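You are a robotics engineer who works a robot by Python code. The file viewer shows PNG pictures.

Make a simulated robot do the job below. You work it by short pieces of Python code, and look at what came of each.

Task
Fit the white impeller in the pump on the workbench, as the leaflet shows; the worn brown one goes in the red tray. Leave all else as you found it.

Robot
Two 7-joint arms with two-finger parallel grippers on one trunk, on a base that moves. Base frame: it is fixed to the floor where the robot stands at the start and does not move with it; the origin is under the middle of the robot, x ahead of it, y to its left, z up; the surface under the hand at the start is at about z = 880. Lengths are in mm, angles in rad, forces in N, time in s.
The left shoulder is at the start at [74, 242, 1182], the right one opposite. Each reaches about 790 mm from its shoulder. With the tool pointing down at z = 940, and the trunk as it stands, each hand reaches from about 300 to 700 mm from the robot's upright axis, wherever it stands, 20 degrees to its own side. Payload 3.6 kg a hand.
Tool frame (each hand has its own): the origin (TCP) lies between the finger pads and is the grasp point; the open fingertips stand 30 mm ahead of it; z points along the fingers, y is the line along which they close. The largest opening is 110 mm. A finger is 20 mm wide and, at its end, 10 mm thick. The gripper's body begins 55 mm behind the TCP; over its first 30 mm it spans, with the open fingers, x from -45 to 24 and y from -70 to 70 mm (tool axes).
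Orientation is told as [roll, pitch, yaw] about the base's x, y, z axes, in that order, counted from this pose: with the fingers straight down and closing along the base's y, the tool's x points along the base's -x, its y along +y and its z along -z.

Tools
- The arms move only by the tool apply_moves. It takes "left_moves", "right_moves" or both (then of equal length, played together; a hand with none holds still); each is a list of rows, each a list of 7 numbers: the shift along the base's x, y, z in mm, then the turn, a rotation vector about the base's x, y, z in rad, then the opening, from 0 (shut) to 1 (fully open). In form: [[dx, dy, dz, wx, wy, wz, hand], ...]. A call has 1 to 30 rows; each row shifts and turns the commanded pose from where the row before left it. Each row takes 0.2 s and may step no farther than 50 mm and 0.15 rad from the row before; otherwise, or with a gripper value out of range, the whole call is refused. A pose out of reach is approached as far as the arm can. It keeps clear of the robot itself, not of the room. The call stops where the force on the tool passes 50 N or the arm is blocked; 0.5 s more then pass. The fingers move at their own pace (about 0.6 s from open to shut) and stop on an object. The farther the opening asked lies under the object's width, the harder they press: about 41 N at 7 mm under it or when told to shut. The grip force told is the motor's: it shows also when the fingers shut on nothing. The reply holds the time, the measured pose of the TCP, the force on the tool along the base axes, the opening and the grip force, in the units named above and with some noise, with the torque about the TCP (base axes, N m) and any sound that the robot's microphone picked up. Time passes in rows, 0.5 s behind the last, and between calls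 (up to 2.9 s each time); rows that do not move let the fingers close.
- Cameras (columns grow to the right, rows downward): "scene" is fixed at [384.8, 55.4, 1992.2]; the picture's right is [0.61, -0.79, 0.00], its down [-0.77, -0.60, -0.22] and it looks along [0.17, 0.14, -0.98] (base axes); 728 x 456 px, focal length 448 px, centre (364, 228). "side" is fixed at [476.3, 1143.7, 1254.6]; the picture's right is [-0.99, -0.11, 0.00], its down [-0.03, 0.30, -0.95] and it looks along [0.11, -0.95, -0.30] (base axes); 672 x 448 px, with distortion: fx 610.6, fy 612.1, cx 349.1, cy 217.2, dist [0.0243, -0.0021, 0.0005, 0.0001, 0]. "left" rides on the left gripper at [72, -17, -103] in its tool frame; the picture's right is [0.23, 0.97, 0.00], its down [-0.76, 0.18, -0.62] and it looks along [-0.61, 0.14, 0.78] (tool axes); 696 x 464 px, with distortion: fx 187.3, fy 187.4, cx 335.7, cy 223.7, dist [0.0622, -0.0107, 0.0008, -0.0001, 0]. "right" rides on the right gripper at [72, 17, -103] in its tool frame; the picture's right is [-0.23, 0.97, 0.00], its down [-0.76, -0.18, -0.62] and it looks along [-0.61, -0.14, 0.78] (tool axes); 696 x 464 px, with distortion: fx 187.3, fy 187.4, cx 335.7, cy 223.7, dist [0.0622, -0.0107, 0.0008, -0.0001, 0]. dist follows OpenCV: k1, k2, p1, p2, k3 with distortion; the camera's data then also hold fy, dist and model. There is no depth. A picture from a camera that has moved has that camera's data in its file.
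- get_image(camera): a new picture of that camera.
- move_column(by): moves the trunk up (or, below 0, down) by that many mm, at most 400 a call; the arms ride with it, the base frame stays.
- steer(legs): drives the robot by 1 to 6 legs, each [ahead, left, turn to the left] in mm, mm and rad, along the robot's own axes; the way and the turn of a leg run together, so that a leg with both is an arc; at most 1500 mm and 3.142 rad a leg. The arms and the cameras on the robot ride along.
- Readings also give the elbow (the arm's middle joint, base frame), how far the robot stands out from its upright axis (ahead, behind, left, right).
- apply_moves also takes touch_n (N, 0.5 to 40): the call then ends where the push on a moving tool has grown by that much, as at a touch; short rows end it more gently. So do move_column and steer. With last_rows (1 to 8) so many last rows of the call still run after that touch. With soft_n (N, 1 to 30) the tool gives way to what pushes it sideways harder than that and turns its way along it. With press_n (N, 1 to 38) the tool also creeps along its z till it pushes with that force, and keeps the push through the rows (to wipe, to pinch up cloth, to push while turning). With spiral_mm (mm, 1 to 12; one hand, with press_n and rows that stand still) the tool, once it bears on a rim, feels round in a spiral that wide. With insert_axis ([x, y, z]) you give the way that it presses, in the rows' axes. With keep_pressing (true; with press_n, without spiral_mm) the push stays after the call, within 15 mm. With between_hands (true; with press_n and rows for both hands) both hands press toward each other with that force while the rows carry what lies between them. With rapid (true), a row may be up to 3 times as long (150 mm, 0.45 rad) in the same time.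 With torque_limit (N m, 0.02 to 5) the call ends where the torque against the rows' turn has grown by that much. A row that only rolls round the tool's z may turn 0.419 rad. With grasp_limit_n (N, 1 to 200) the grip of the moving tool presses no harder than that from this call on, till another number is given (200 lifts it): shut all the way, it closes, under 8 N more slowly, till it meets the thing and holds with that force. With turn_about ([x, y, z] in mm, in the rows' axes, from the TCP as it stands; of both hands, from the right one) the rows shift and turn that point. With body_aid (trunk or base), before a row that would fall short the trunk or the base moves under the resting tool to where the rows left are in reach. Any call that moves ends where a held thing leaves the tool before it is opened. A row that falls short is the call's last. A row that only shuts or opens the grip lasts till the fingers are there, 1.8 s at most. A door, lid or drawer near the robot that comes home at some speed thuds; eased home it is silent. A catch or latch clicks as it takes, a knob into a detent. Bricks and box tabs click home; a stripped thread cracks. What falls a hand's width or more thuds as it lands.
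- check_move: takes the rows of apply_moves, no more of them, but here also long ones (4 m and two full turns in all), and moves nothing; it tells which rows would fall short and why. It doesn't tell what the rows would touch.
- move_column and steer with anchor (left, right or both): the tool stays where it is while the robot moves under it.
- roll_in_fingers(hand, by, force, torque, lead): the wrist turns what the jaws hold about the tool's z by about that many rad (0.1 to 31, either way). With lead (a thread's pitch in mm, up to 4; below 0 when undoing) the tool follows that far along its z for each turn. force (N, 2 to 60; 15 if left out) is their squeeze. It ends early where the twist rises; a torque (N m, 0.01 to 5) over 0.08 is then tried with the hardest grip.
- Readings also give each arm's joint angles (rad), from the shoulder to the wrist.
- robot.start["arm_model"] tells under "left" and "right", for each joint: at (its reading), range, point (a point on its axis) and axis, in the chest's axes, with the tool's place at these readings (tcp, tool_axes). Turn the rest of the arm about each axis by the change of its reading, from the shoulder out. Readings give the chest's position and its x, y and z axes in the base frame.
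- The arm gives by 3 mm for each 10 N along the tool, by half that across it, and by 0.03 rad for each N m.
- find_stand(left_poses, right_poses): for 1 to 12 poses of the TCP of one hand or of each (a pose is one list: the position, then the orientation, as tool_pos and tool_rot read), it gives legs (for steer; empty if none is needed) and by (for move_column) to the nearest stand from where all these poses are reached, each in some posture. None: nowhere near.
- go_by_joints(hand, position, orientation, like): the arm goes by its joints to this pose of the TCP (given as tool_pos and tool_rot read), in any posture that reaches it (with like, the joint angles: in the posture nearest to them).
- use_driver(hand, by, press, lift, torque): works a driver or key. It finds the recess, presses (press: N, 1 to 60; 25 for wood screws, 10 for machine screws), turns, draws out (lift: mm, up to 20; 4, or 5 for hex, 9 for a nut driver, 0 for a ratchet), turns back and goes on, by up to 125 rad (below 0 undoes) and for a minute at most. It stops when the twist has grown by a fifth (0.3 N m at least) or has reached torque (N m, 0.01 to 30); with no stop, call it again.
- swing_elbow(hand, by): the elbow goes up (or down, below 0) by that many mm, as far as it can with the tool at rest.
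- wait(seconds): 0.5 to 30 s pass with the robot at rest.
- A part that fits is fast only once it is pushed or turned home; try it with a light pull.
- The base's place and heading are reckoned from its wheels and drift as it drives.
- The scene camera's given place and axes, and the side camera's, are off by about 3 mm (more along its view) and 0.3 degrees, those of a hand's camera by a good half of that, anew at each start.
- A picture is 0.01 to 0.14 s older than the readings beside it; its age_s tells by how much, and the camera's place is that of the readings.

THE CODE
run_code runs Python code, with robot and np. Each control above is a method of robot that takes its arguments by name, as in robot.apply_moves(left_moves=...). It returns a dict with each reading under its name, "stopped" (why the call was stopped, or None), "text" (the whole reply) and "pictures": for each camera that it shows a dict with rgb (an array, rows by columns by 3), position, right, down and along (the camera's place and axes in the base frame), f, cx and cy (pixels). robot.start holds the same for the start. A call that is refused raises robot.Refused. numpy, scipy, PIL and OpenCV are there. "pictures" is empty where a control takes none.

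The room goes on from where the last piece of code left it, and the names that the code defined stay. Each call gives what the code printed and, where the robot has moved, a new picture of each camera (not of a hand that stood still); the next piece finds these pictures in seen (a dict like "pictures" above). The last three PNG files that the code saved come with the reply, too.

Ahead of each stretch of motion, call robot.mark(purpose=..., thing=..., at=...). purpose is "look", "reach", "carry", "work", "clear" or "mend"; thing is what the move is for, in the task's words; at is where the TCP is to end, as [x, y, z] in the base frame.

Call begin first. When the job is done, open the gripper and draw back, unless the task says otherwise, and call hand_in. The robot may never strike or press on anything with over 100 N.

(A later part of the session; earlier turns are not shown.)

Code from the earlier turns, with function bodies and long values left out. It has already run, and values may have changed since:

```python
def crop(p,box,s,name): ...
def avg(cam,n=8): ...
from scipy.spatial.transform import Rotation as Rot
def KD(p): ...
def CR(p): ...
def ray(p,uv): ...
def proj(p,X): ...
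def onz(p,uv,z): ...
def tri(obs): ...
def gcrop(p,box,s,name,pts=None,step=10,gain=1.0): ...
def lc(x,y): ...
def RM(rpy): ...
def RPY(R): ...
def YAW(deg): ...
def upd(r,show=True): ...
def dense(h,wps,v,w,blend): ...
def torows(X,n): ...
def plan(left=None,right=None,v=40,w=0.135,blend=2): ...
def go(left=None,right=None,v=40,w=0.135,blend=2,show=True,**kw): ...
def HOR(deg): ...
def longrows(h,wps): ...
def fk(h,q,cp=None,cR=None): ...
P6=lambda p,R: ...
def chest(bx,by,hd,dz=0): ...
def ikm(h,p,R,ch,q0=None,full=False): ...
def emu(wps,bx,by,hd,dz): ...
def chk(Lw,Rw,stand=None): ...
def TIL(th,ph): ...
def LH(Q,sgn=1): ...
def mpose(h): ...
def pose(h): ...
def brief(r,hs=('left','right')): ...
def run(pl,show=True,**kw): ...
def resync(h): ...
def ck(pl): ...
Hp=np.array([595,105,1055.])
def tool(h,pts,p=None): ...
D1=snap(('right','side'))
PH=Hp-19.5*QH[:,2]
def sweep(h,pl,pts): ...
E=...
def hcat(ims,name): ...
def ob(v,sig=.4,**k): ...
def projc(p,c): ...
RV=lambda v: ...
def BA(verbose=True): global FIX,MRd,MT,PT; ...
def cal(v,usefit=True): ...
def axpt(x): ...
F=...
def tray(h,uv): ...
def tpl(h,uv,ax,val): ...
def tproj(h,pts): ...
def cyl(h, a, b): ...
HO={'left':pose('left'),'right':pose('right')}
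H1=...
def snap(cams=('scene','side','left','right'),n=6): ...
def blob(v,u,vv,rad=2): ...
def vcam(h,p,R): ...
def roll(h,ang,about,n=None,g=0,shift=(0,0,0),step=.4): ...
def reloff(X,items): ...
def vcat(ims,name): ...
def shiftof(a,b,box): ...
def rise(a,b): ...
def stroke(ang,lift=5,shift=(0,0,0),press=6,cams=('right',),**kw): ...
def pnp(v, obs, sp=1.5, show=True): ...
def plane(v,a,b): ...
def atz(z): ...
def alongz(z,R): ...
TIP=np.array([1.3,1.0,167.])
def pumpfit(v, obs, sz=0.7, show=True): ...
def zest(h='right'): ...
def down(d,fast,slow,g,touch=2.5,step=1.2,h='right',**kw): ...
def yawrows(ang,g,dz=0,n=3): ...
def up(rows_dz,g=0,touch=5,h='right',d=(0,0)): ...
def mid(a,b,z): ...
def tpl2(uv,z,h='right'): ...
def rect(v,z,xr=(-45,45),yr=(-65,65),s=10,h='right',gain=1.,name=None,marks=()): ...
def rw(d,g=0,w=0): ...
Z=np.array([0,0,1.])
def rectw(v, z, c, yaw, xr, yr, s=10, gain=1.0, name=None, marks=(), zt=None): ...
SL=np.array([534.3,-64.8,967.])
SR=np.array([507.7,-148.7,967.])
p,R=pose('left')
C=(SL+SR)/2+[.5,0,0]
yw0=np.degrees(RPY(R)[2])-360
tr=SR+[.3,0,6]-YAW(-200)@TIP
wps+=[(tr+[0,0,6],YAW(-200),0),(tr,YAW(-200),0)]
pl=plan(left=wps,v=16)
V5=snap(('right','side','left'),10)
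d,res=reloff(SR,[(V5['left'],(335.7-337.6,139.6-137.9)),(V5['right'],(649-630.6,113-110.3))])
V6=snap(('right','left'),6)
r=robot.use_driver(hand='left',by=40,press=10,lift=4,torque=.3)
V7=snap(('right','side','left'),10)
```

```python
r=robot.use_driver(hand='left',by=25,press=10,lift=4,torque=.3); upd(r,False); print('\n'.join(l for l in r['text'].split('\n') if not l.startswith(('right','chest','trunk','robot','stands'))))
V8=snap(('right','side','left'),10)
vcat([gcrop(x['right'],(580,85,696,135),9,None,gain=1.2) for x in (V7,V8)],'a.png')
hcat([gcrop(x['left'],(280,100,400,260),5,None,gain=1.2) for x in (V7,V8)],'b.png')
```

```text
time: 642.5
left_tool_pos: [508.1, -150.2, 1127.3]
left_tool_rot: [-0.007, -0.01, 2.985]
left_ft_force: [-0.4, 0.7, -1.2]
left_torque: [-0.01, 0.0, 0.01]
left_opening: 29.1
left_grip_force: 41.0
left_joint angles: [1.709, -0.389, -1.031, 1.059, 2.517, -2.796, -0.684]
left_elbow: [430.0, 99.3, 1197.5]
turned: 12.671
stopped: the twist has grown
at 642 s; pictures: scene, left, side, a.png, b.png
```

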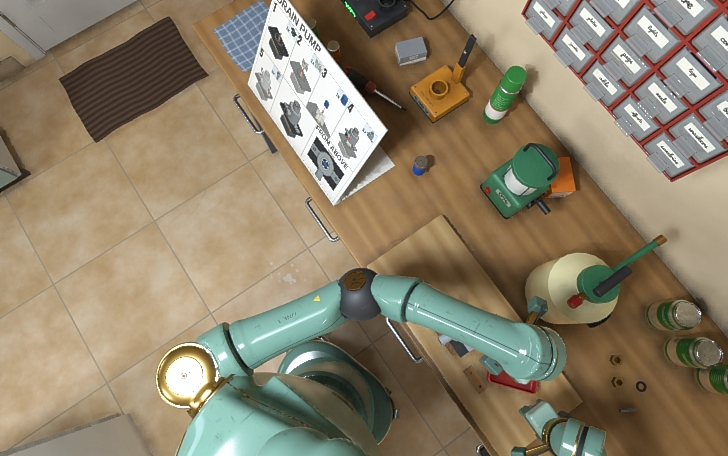

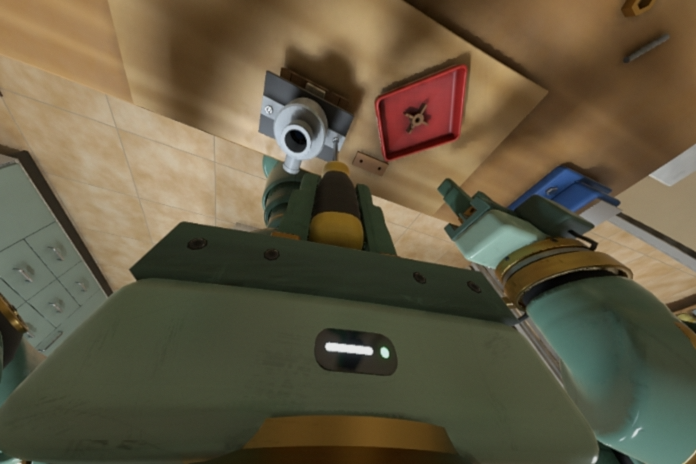

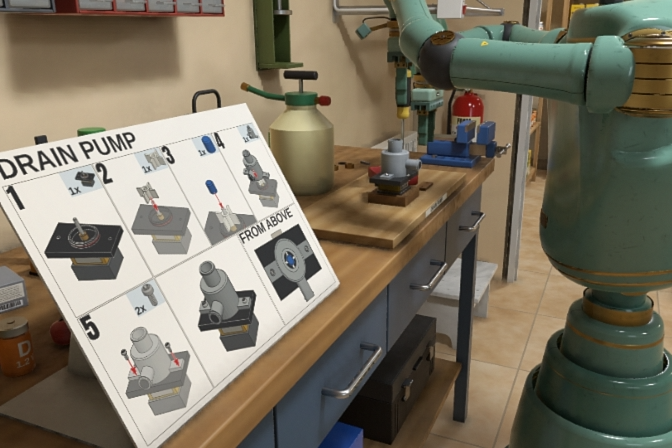

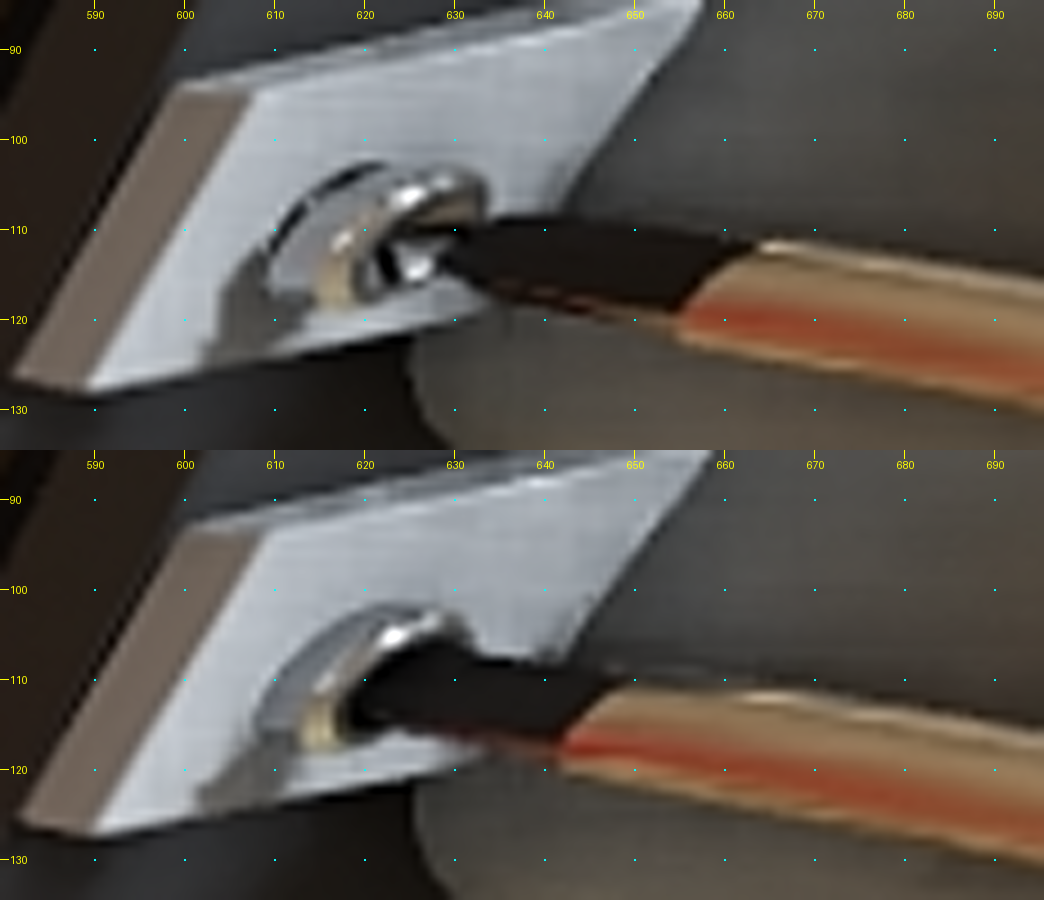

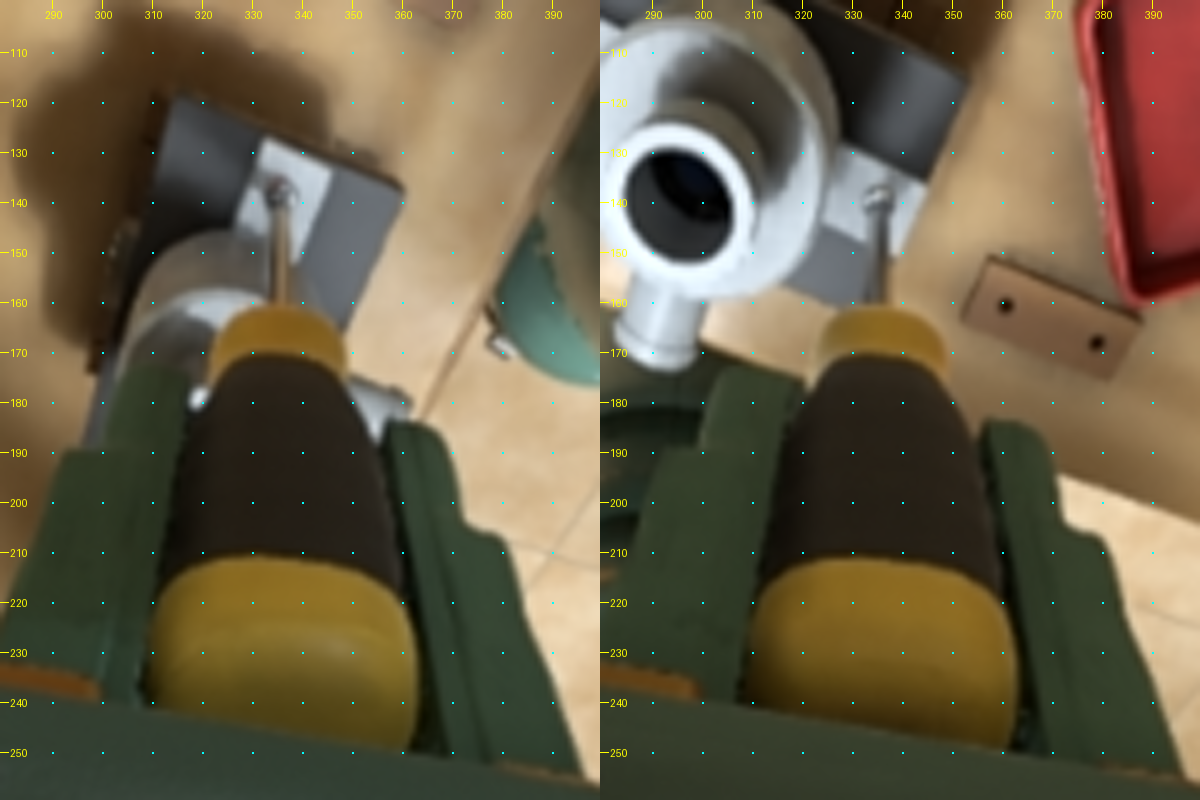

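```python
resync('left')
rows=[[0]*7]*3+roll('left',.42,TIP,n=15)
r=run({'left_moves':rows},press_n=12,torque_limit=.36,show=False); brief(r,['left'])
V9=snap(('right','side','left'),8)
vcat([gcrop(x['right'],(580,85,696,135),9,None,gain=1.2) for x in (V8,V9)],'a.png')
hcat([gcrop(x['left'],(280,100,400,260),5,None,gain=1.2) for x in (V8,V9)],'b.png')
for n,v in sorted(globals().items()):
    if isinstance(v,dict) and n[0] in 'ABCDEFGHIJKLMN' and any(isinstance(x,dict) and 'tcp' in x and 'cam' in x for x in v.values()):
        x=next(x for x in v.values() if isinstance(x,dict) and 'tcp' in x)
        try: print(n,list(v),[(x['tcp'][h][0].round(0).tolist(),np.degrees(RPY(x['tcp'][h][1])).round(0).tolist()) for h in('left','right')])
        except Exception as e: print(n,e)
```

```text
t 645.0 stopped: stopped in row 11 (left hand): the torque grew by the amount asked; the commanded pose is now the measured one
  left [507.4, -149.1, 1127.3] [-0.004, -0.011, 2.839] dcmd [-1.3  0.7  0. ] [ 0.001 -0.002  0.274] F [0.9, -0.3, 0.7] T [0.02, 0.03, 0.03] open 29.1 40.7 q [1.696, -0.389, -1.016, 1.066, 2.531, -2.831, -0.799]
  > left joints allow a turn about the tool's z of: [2.094, -4.538]
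  > stopped in row 11 (left hand): the torque grew by the amount asked; the commanded pose is now the measured one
A ['scene', 'side', 'left', 'right'] [([452.0, 78.0, 1131.0], [0.0, 0.0, 0.0]), ([409.0, -240.0, 1193.0], [0.0, 0.0, 0.0])]
B ['scene', 'side', 'left', 'right'] [([532.0, 77.0, 1131.0], [0.0, 0.0, -0.0]), ([488.0, -241.0, 1192.0], [0.0, 0.0, -0.0])]
D1 ['right', 'side'] [([530.0, 245.0, 1160.0], [0.0, 0.0, -24.0]), ([625.0, 71.0, 932.0], [0.0, 0.0, -17.0])]
E ['scene', 'side', 'left', 'right'] [([530.0, 245.0, 1160.0], [0.0, 0.0, -24.0]), ([588.0, 88.0, 1062.0], [-0.0, -68.0, 66.0])]
F ['scene', 'side', 'left', 'right'] [([601.0, 119.0, 1103.0], [-19.0, -0.0, -24.0]), ([588.0, 88.0, 1062.0], [-0.0, -68.0, 66.0])]
H1 ['scene', 'side', 'left', 'right'] [([600.0, 118.0, 1105.0], [-18.0, -0.0, -24.0]), ([573.0, 55.0, 1077.0], [-0.0, -68.0, 66.0])]
I1 ['scene', 'side', 'left', 'right'] [([535.0, -65.0, 1146.0], [0.0, 0.0, -17.0]), ([505.0, -345.0, 1035.0], [-0.0, 0.0, -22.0])]
J1 ['scene', 'side', 'left', 'right'] [([533.0, -66.0, 1141.0], [0.0, -0.0, 30.0]), ([505.0, -345.0, 1035.0], [-0.0, 0.0, -22.0])]
J2 ['scene', 'side', 'left', 'right'] [([534.0, -65.0, 1142.0], [0.0, -0.0, 44.0]), ([505.0, -345.0, 1035.0], [-0.0, 0.0, -22.0])]
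K1 ['scene', 'side', 'left', 'right'] [([508.0, -148.0, 1142.0], [0.0, 0.0, -25.0]), ([505.0, -345.0, 1035.0], [-0.0, 0.0, -22.0])]
K2 ['scene', 'side', 'left', 'right'] [([507.0, -148.0, 1141.0], [-0.0, -0.0, 31.0]), ([505.0, -345.0, 1035.0], [-0.0, 0.0, -22.0])]
K3 ['scene', 'side', 'left', 'right'] [([507.0, -148.0, 1144.0], [-0.0, -0.0, 31.0]), ([455.0, -335.0, 1010.0], [0.0, 0.0, -18.0])]
K4 ['left', 'right'] [([507.0, -149.0, 1144.0], [0.0, 0.0, -149.0]), ([455.0, -335.0, 1010.0], [0.0, 0.0, -18.0])]
K5 ['left', 'right'] [([508.0, -150.0, 1142.0], [0.0, 0.0, -149.0]), ([455.0, -335.0, 1010.0], [0.0, 0.0, -18.0])]
K6 ['left', 'right'] [([509.0, -147.0, 1141.0], [-0.0, 0.0, 27.0]), ([455.0, -335.0, 1010.0], [0.0, 0.0, -18.0])]
K7 ['left', 'right'] [([510.0, -149.0, 1143.0], [0.0, -0.0, -153.0]), ([455.0, -335.0, 1010.0], [0.0, 0.0, -18.0])]
K8 ['right'] [([508.0, -146.0, 1142.0], [0.0, -0.0, -153.0]), ([455.0, -335.0, 1010.0], [0.0, 0.0, -18.0])]
K9 ['right'] [([508.0, -146.0, 1142.0], [0.0, -0.0, -153.0]), ([455.0, -335.0, 1010.0], [0.0, 0.0, -18.0])]
KA ['right'] [([509.0, -145.0, 1136.0], [-0.0, 0.0, 27.0]), ([455.0, -335.0, 1010.0], [0.0, 0.0, -18.0])]
KB ['right', 'left'] [([509.0, -145.0, 1143.0], [-0.0, 0.0, 27.0]), ([455.0, -335.0, 1010.0], [0.0, 0.0, -18.0])]
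M1 ['scene', 'side', 'left', 'right'] [([508.0, -147.0, 1132.0], [-0.0, 0.0, -17.0]), ([455.0, -335.0, 1010.0], [0.0, 0.0, -18.0])]
M2 ['scene', 'side', 'left', 'right'] [([540.0, 170.0, 1190.0], [0.0, 0.0, -70.0]), ([506.0, -149.0, 1066.0], [0.0, -40.0, -18.0])]
M3 ['right', 'side'] [([540.0, 170.0, 1190.0], [0.0, 0.0, -70.0]), ([525.0, -153.0, 1043.0], [0.0, -40.0, -18.0])]
M4 ['scene', 'side', 'left', 'right'] [([540.0, 170.0, 1190.0], [0.0, 0.0, -70.0]), ([524.0, -153.0, 1058.0], [0.0, -43.0, -18.0])]
N1 ['scene', 'side', 'left', 'right'] [([600.0, 200.0, 1160.0], [0.0, 0.0, -110.0]), ([602.0, 54.0, 1020.0], [-0.0, -50.0, 45.0])]
N2 ['scene', 'side', 'left', 'right'] [([619.0, 71.0, 1104.0], [-3.0, -8.0, -113.0]), ([602.0, 54.0, 1020.0], [-0.0, -50.0, 45.0])]
N3 ['scene', 'side', 'left', 'right'] [([620.0, 71.0, 1104.0], [8.0, -4.0, 157.0]), ([602.0, 54.0, 1020.0], [-0.0, -50.0, 45.0])]
N4 ['scene', 'side', 'left', 'right'] [([620.0, 72.0, 1104.0], [9.0, -4.0, 157.0]), ([580.0, 32.0, 1028.0], [-0.0, -50.0, 45.0])]
at 645 s; pictures: scene, left, side, a.png, b.png
```

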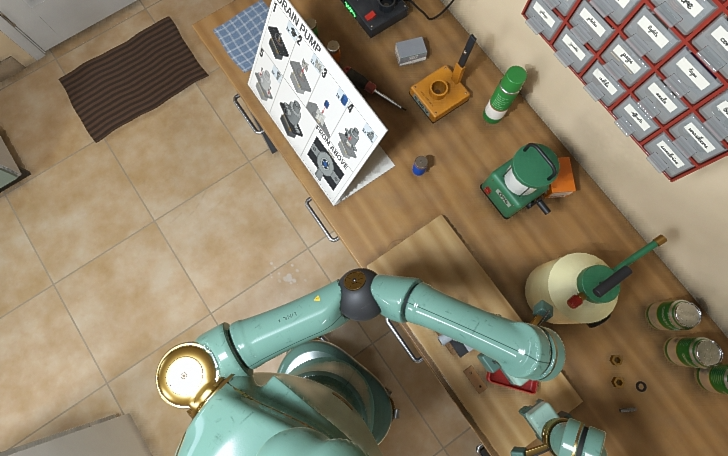

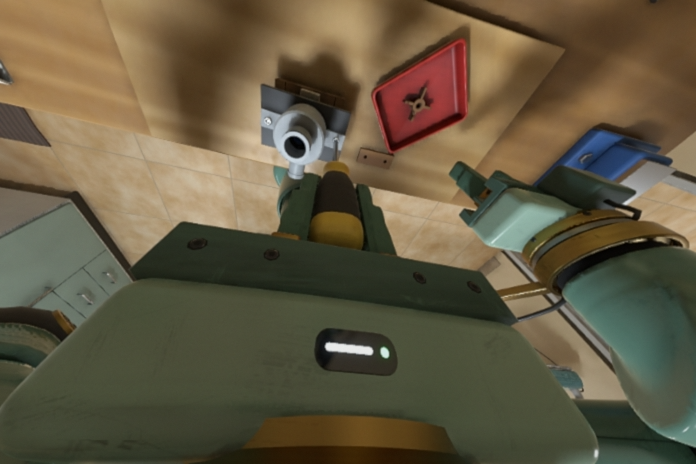

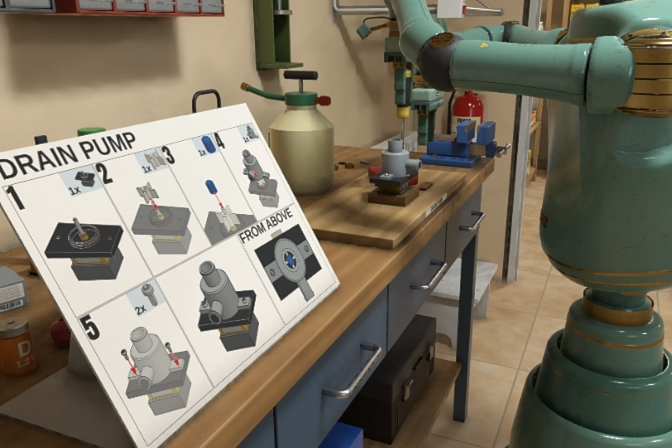

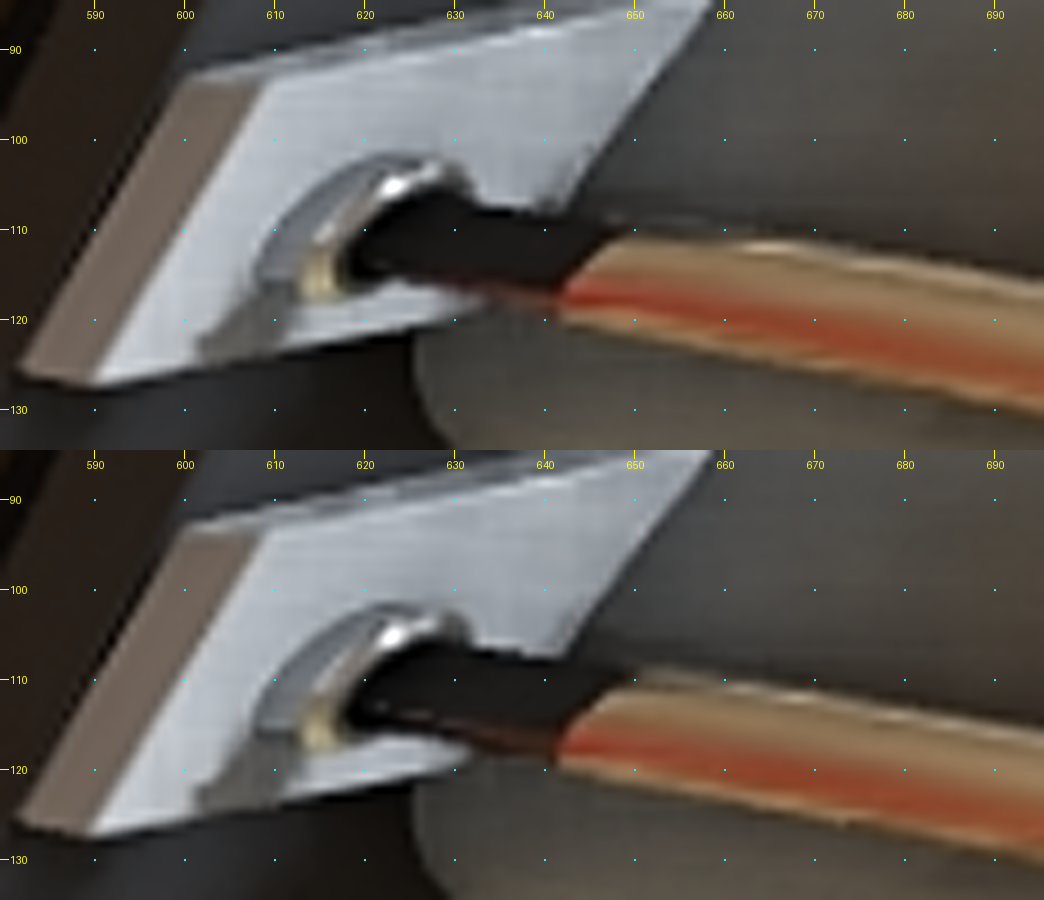

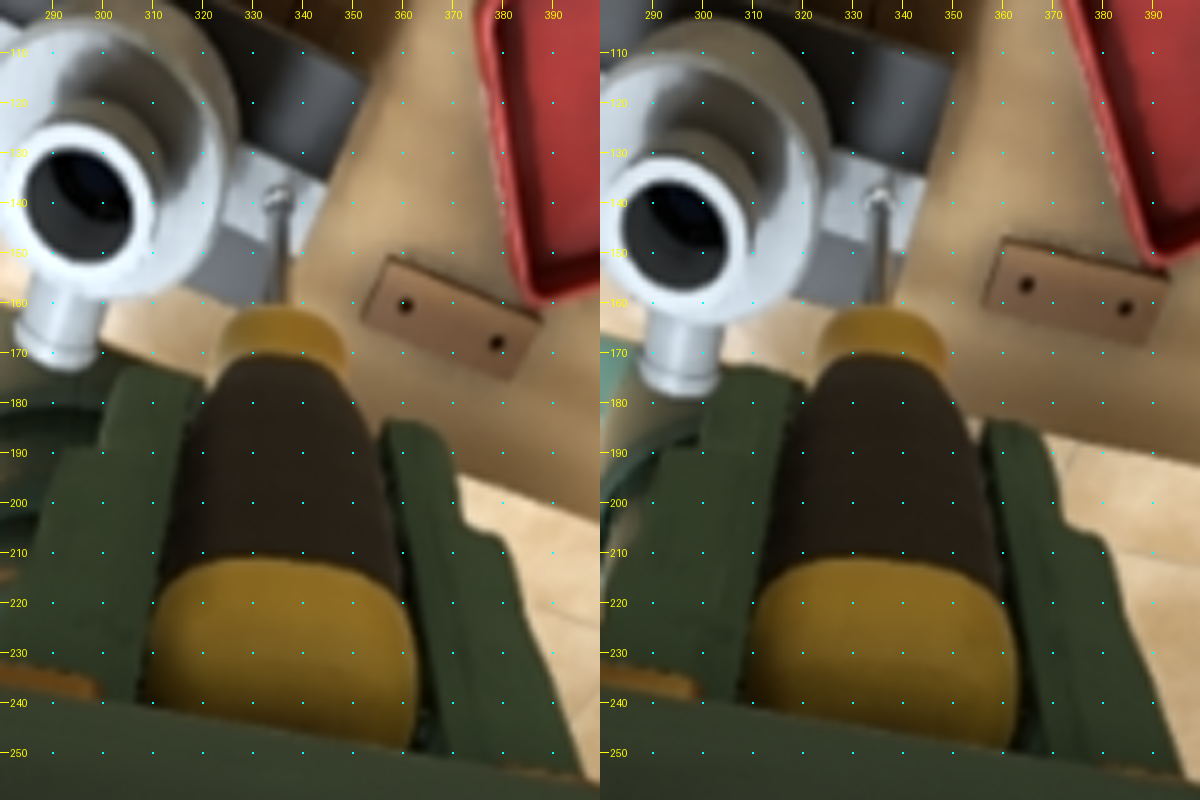

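```python
resync('left')
pL,RLh=HO['left']; RLh2=RLh@RV([0,0,np.pi])
# axis of the screwdriver at the handover: through Hp along -x of the right tool
ax=HO['right'][1][:,0]; print('ax',ax,RLh[:,2],np.degrees(np.arccos(ax@RLh[:,2])), 'Hp in right',HO['right'][1].T@(Hp-PH),'Hp in left',RLh.T@(Hp-pL))
hcat([gcrop(x['right'],(230,20,440,300),2.4,None) for x in (D1,E,F)],'a.png')
hcat([gcrop(x['side'],(220,20,440,260),2.5,None) for x in (E,F,H1)],'b.png')
hcat([gcrop(x['left'],(280,100,400,280),4,None) for x in (F,H1,V9)],'c.png')
```

```text
ax [-0.15236623 -0.34222015 -0.92718385] [-0.12325004 -0.29154711 -0.948583  ] 3.5664883663432905 Hp in right [-8.15432270e-14 -2.43436556e-14  1.95000000e+01] Hp in left [-4.77900734e-14  2.32836434e+00  5.16674278e+01]
at 645 s; pictures: a.png, b.png, c.png
```

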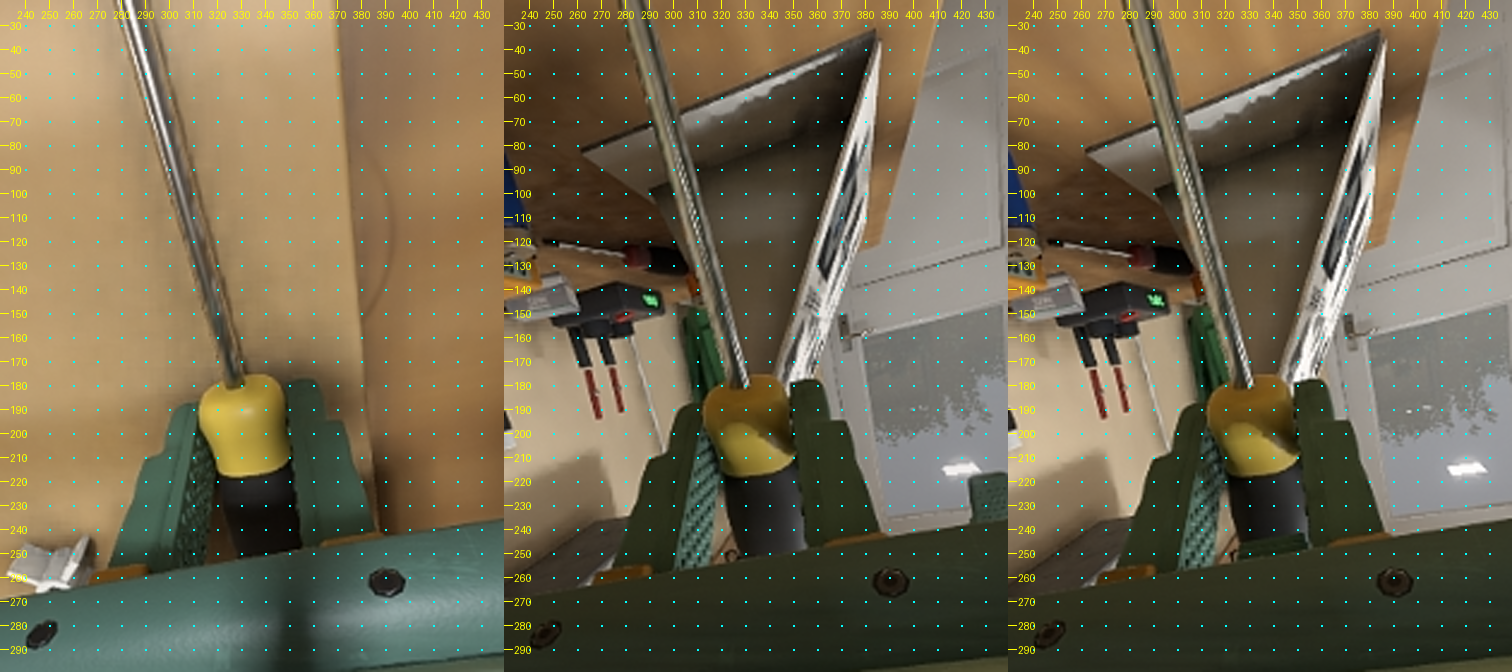

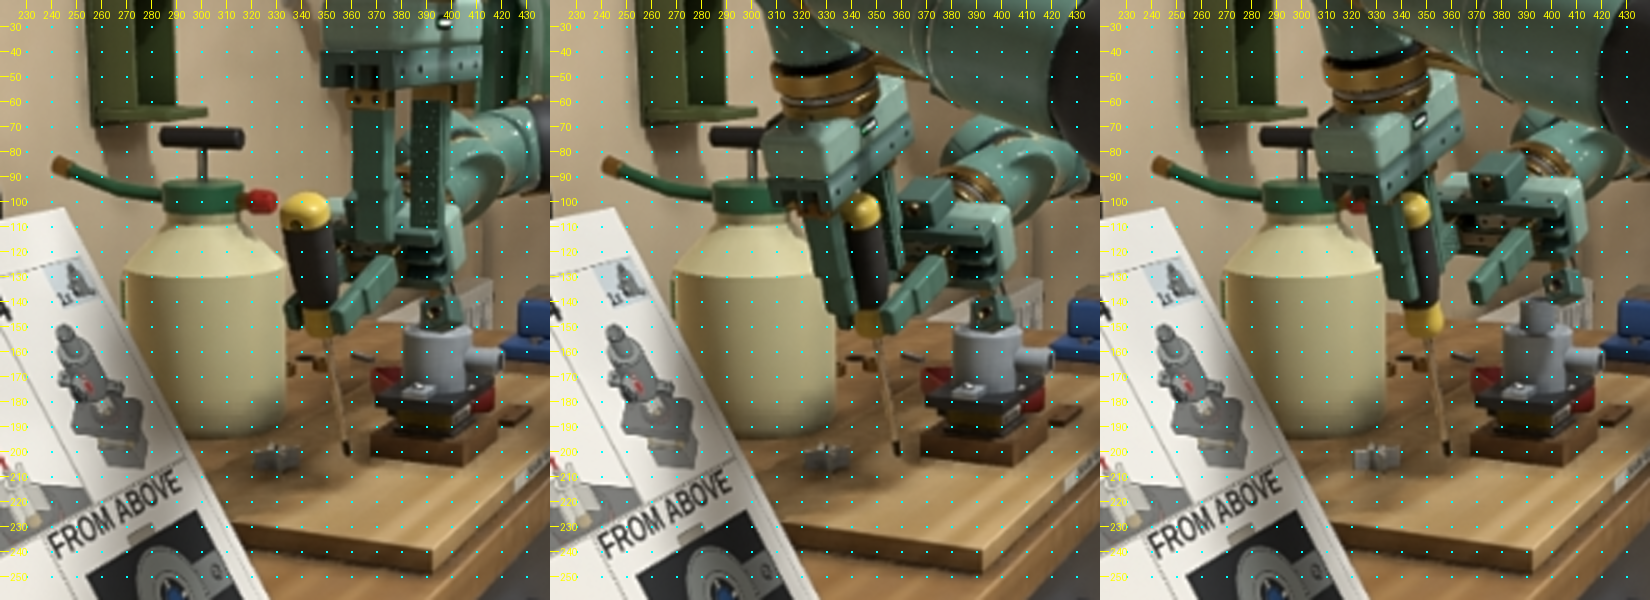

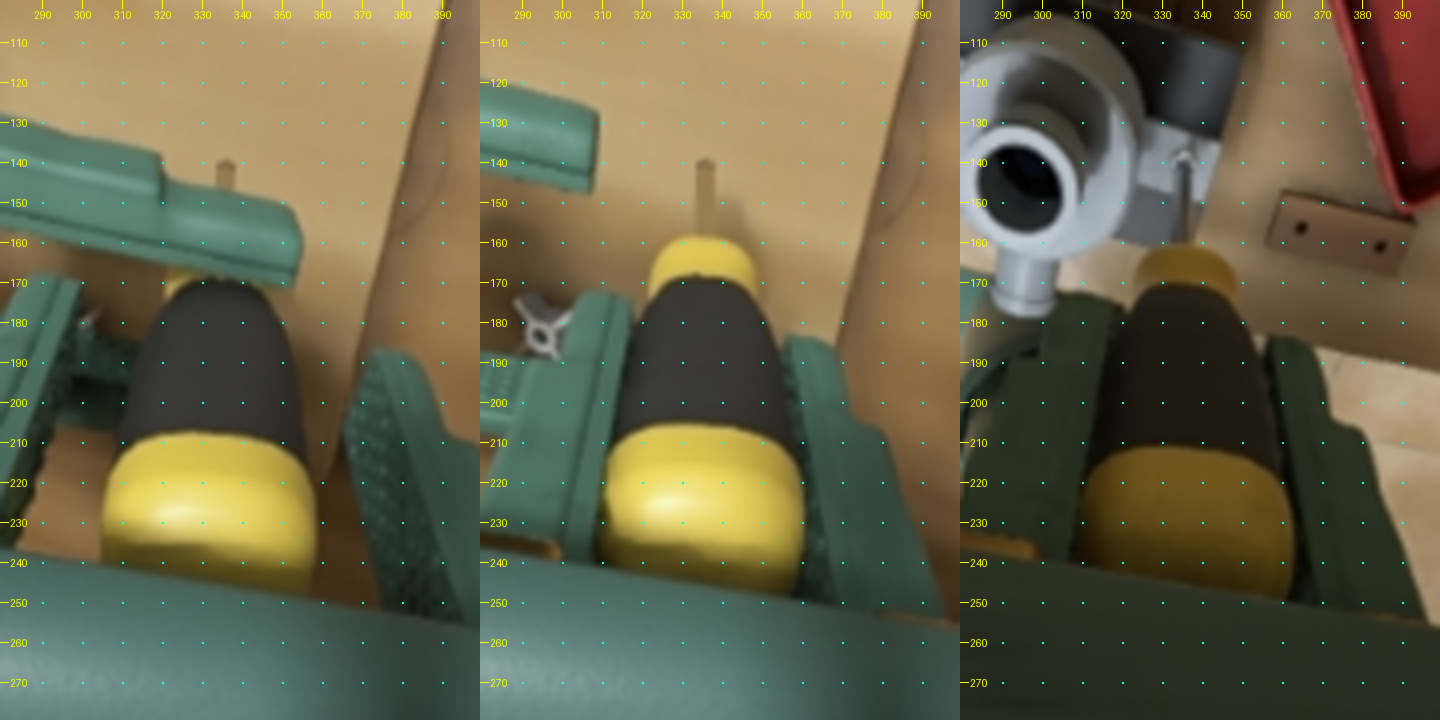

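```python
pL2=pL+6.3*RLh[:,2]-RLh2@[.4,.2,0]
PHr,QHr=HO['right']; pre=PHr-42*QHr[:,2]
p,R=pose('left')
from scipy.spatial.transform import Slerp
def mixR(A_,B_,t): return Slerp([0,1],Rot.from_matrix([A_,B_]))(t).as_matrix()
Ra=mixR(R,RLh2,.25); Rb=mixR(R,RLh2,.75)
Lw=[(p+[0,0,22],None,0),(np.array([560,-148,988])-R@TIP,R,0),(np.array([582,-90,988])-Ra@TIP,Ra,0),(np.array([583,10,968])-Rb@TIP,Rb,0),(pL2,RLh2,0)]
Rr=pose('right')[1]
Rw=[([475,-260,1075],mixR(Rr,QHr,.2),.42),([510,-130,1125],mixR(Rr,QHr,.6),.42),(pre-45*QHr[:,2]+[0,0,22],mixR(Rr,QHr,.95),.45),(pre,QHr,.45)]
pll=plan(left=Lw,v=30); plr=plan(right=Rw,v=32,w=.14)
ck(pll); ck(plr)
def hull(op=46):
    P=[[x,s*(op/2+y),z] for x in(-11,11) for s in(-1,1) for y in(0,14) for z in(30,0,-30,-55)]
    P+=[[x,y,z] for x in(-45,-10,24) for y in(-70,-35,0,35,70) for z in(-55,-85,-125)]
    P+=[[72+x,y,-108+z] for x in(-15,18) for y in(-35,0,35) for z in(-25,15)]
    P+=[[45*np.cos(a),45*np.sin(a),z] for a in np.arange(0,6.2,.8) for z in(-150,-200,-250)]
    return np.array(P,float)
def poses(h,rows):
    p,R=pose(h);o=[]
    for row in rows:
        p=p+row[:3];R=Rot.from_rotvec(row[3:6]).as_matrix()@R;o.append((p,R))
    return o
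def dcyl(X,c,r,zt):
    dr=np.maximum(np.hypot(X[:,0]-c[0],X[:,1]-c[1])-r,0); dz=np.maximum(X[:,2]-zt,0); return np.hypot(dr,dz).min()
def dpump(X): return min(dcyl(X,(521.5,-107),29,1003),dcyl(X,(521.5,-107),16,1027),dcyl(X,(521.5,-107),66,962),dcyl(X,(475,-93),18,998))
m,n=len(pll['left_moves']),len(plr['right_moves']); lag=4; N=max(m,n+lag)
pl={'left_moves':pll['left_moves']+[[0]*7]*(N-m),'right_moves':[[0,0,0,0,0,0,.42]]*lag+plr['right_moves']+[[0,0,0,0,0,0,.45]]*(N-n-lag)}
from scipy.spatial.distance import cdist
drv=np.array([[0,0,z] for z in range(30,168,8)]+[TIP],float)
for (a,A_),(b,B_) in zip(poses('left',pl['left_moves']),poses('right',pl['right_moves'])):
    XL=a+np.r_[hull(29),drv]@A_.T; XR=b+hull()@B_.T
    print(a.round(),b.round(),'Lpump',round(dpump(XL)),'Rpump',round(dpump(XR)),'LR',round(cdist(XL,XR).min()),'spr',round(dcyl(XR,(745,-255),95,1150)))
```

```text
14 every row is in reach
17 right hand would fall short: row 10, 11, 12, 13, 14, 15, 16, 17 (row 10: the arm would meet the other arm; short by 17.0 mm and 0.087 rad; the last pose is in reach with the trunk moved by 100.0 mm; with body_aid the robot looks for a place from which the rows are in reach)
[ 508. -149. 1134.] [ 455. -335. 1010.] Lpump 5 Rpump 136 LR 76 spr 132
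[ 519. -149. 1147.] [ 455. -335. 1010.] Lpump 12 Rpump 136 LR 82 spr 132
[ 543. -147. 1153.] [ 455. -335. 1010.] Lpump 15 Rpump 136 LR 93 spr 132
[ 564. -133. 1155.] [ 455. -335. 1010.] Lpump 20 Rpump 136 LR 111 spr 132
[ 575. -108. 1155.] [ 457. -329. 1015.] Lpump 22 Rpump 130 LR 131 spr 132
[ 584.  -80. 1153.] [ 461. -311. 1031.] Lpump 25 Rpump 116 LR 137 spr 133
[ 589.  -51. 1149.] [ 468. -288. 1051.] Lpump 22 Rpump 104 LR 141 spr 137
[ 592.  -23. 1144.] [ 474. -264. 1069.] Lpump 26 Rpump 101 LR 150 spr 142
[ 594.    6. 1138.] [ 480. -240. 1083.] Lpump 39 Rpump 87 LR 156 spr 142
[ 596.   35. 1132.] [ 487. -215. 1092.] Lpump 57 Rpump 71 LR 162 spr 132
[ 598.   63. 1123.] [ 494. -190. 1102.] Lpump 77 Rpump 65 LR 170 spr 119
[ 599.   89. 1111.] [ 500. -166. 1111.] Lpump 96 Rpump 64 LR 181 spr 111
[ 599.  110. 1102.] [ 507. -140. 1120.] Lpump 112 Rpump 64 LR 182 spr 107
[ 599.  117. 1099.] [ 515. -112. 1124.] Lpump 117 Rpump 62 LR 160 spr 107
[ 599.  117. 1099.] [ 525.  -82. 1122.] Lpump 117 Rpump 65 LR 132 spr 111
[ 599.  117. 1099.] [ 534.  -52. 1121.] Lpump 117 Rpump 81 LR 107 spr 121
[ 599.  117. 1099.] [ 543.  -22. 1119.] Lpump 117 Rpump 63 LR 85 spr 129
[ 599.  117. 1099.] [ 553.    7. 1114.] Lpump 117 Rpump 45 LR 59 spr 129
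[ 599.  117. 1099.] [ 562.   31. 1100.] Lpump 117 Rpump 28 LR 32 spr 131
[ 599.  117. 1099.] [ 569.   47. 1084.] Lpump 117 Rpump 24 LR 13 spr 134
[ 599.  117. 1099.] [ 572.   53. 1078.] Lpump 117 Rpump 18 LR 12 spr 135
at 645 s; pictures: scene, side
```

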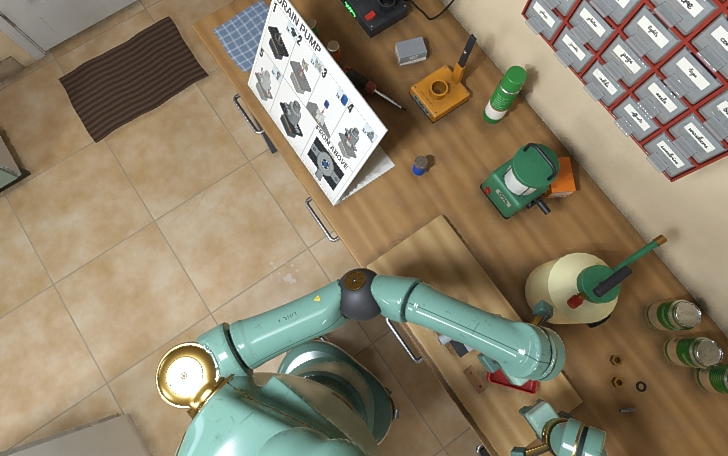

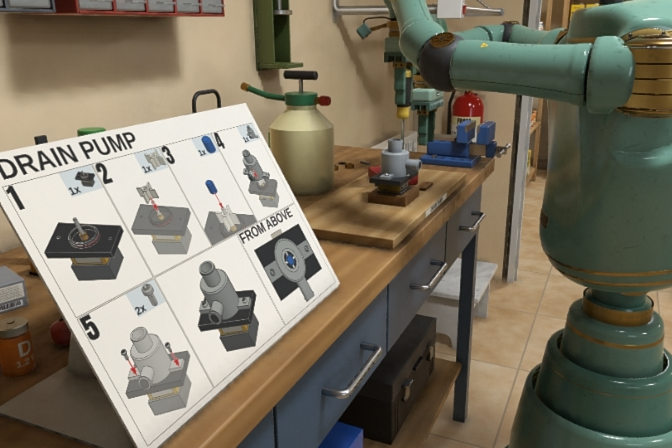

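```python
pl['left_moves']=[rw(Z*4.)]+[list(x) for x in pl['left_moves']]; pl['left_moves'][9][2]-=2; pl['left_moves'][10][2]-=2
pl['right_moves']=[[0,0,0,0,0,0,.42]]+pl['right_moves']
if ck(pl):
    robot.mark(purpose='carry',thing='screwdriver',at=list(map(float,pL2)))
    r=run(pl,show=False); brief(r)
    W1=snap(n=6)
    hcat([gcrop(x['right'],(260,60,410,270),4,None) for x in (H1,W1)],'a.png')
    hcat([gcrop(x['side'],(290,60,430,220),5,None) for x in (H1,W1)],'b.png')
```

```text
22 every row is in reach
t 649.9 stopped: None
  left [600.9, 116.1, 1098.5] [0.323, 0.007, 2.728] dcmd [ 1.5 -0.4 -0.2] [-0.001 -0.001  0.003] F [0.6, 0.0, -0.3] T [0.02, 0.0, -0.02] open 29.1 41.1 q [1.552, 0.459, -0.988, 1.468, 2.543, -2.391, -1.63]
  right [572.2, 52.0, 1077.2] [-0.021, -1.181, 1.176] dcmd [ 0.4 -0.9 -0.8] [-0.008 -0.005  0.005] F [-0.5, 0.3, -0.5] T [-0.01, -0.01, -0.02] open 49.0 0.1 q [1.679, 0.579, -1.637, 1.998, -2.412, 0.478, -2.557]
  > left joints allow a turn about the tool's z of: [1.745, -5.411]
  > right joints allow a turn about the tool's z of: [6.283, -1.047]
at 650 s; pictures: scene, right, left, side, a.png, b.png
```

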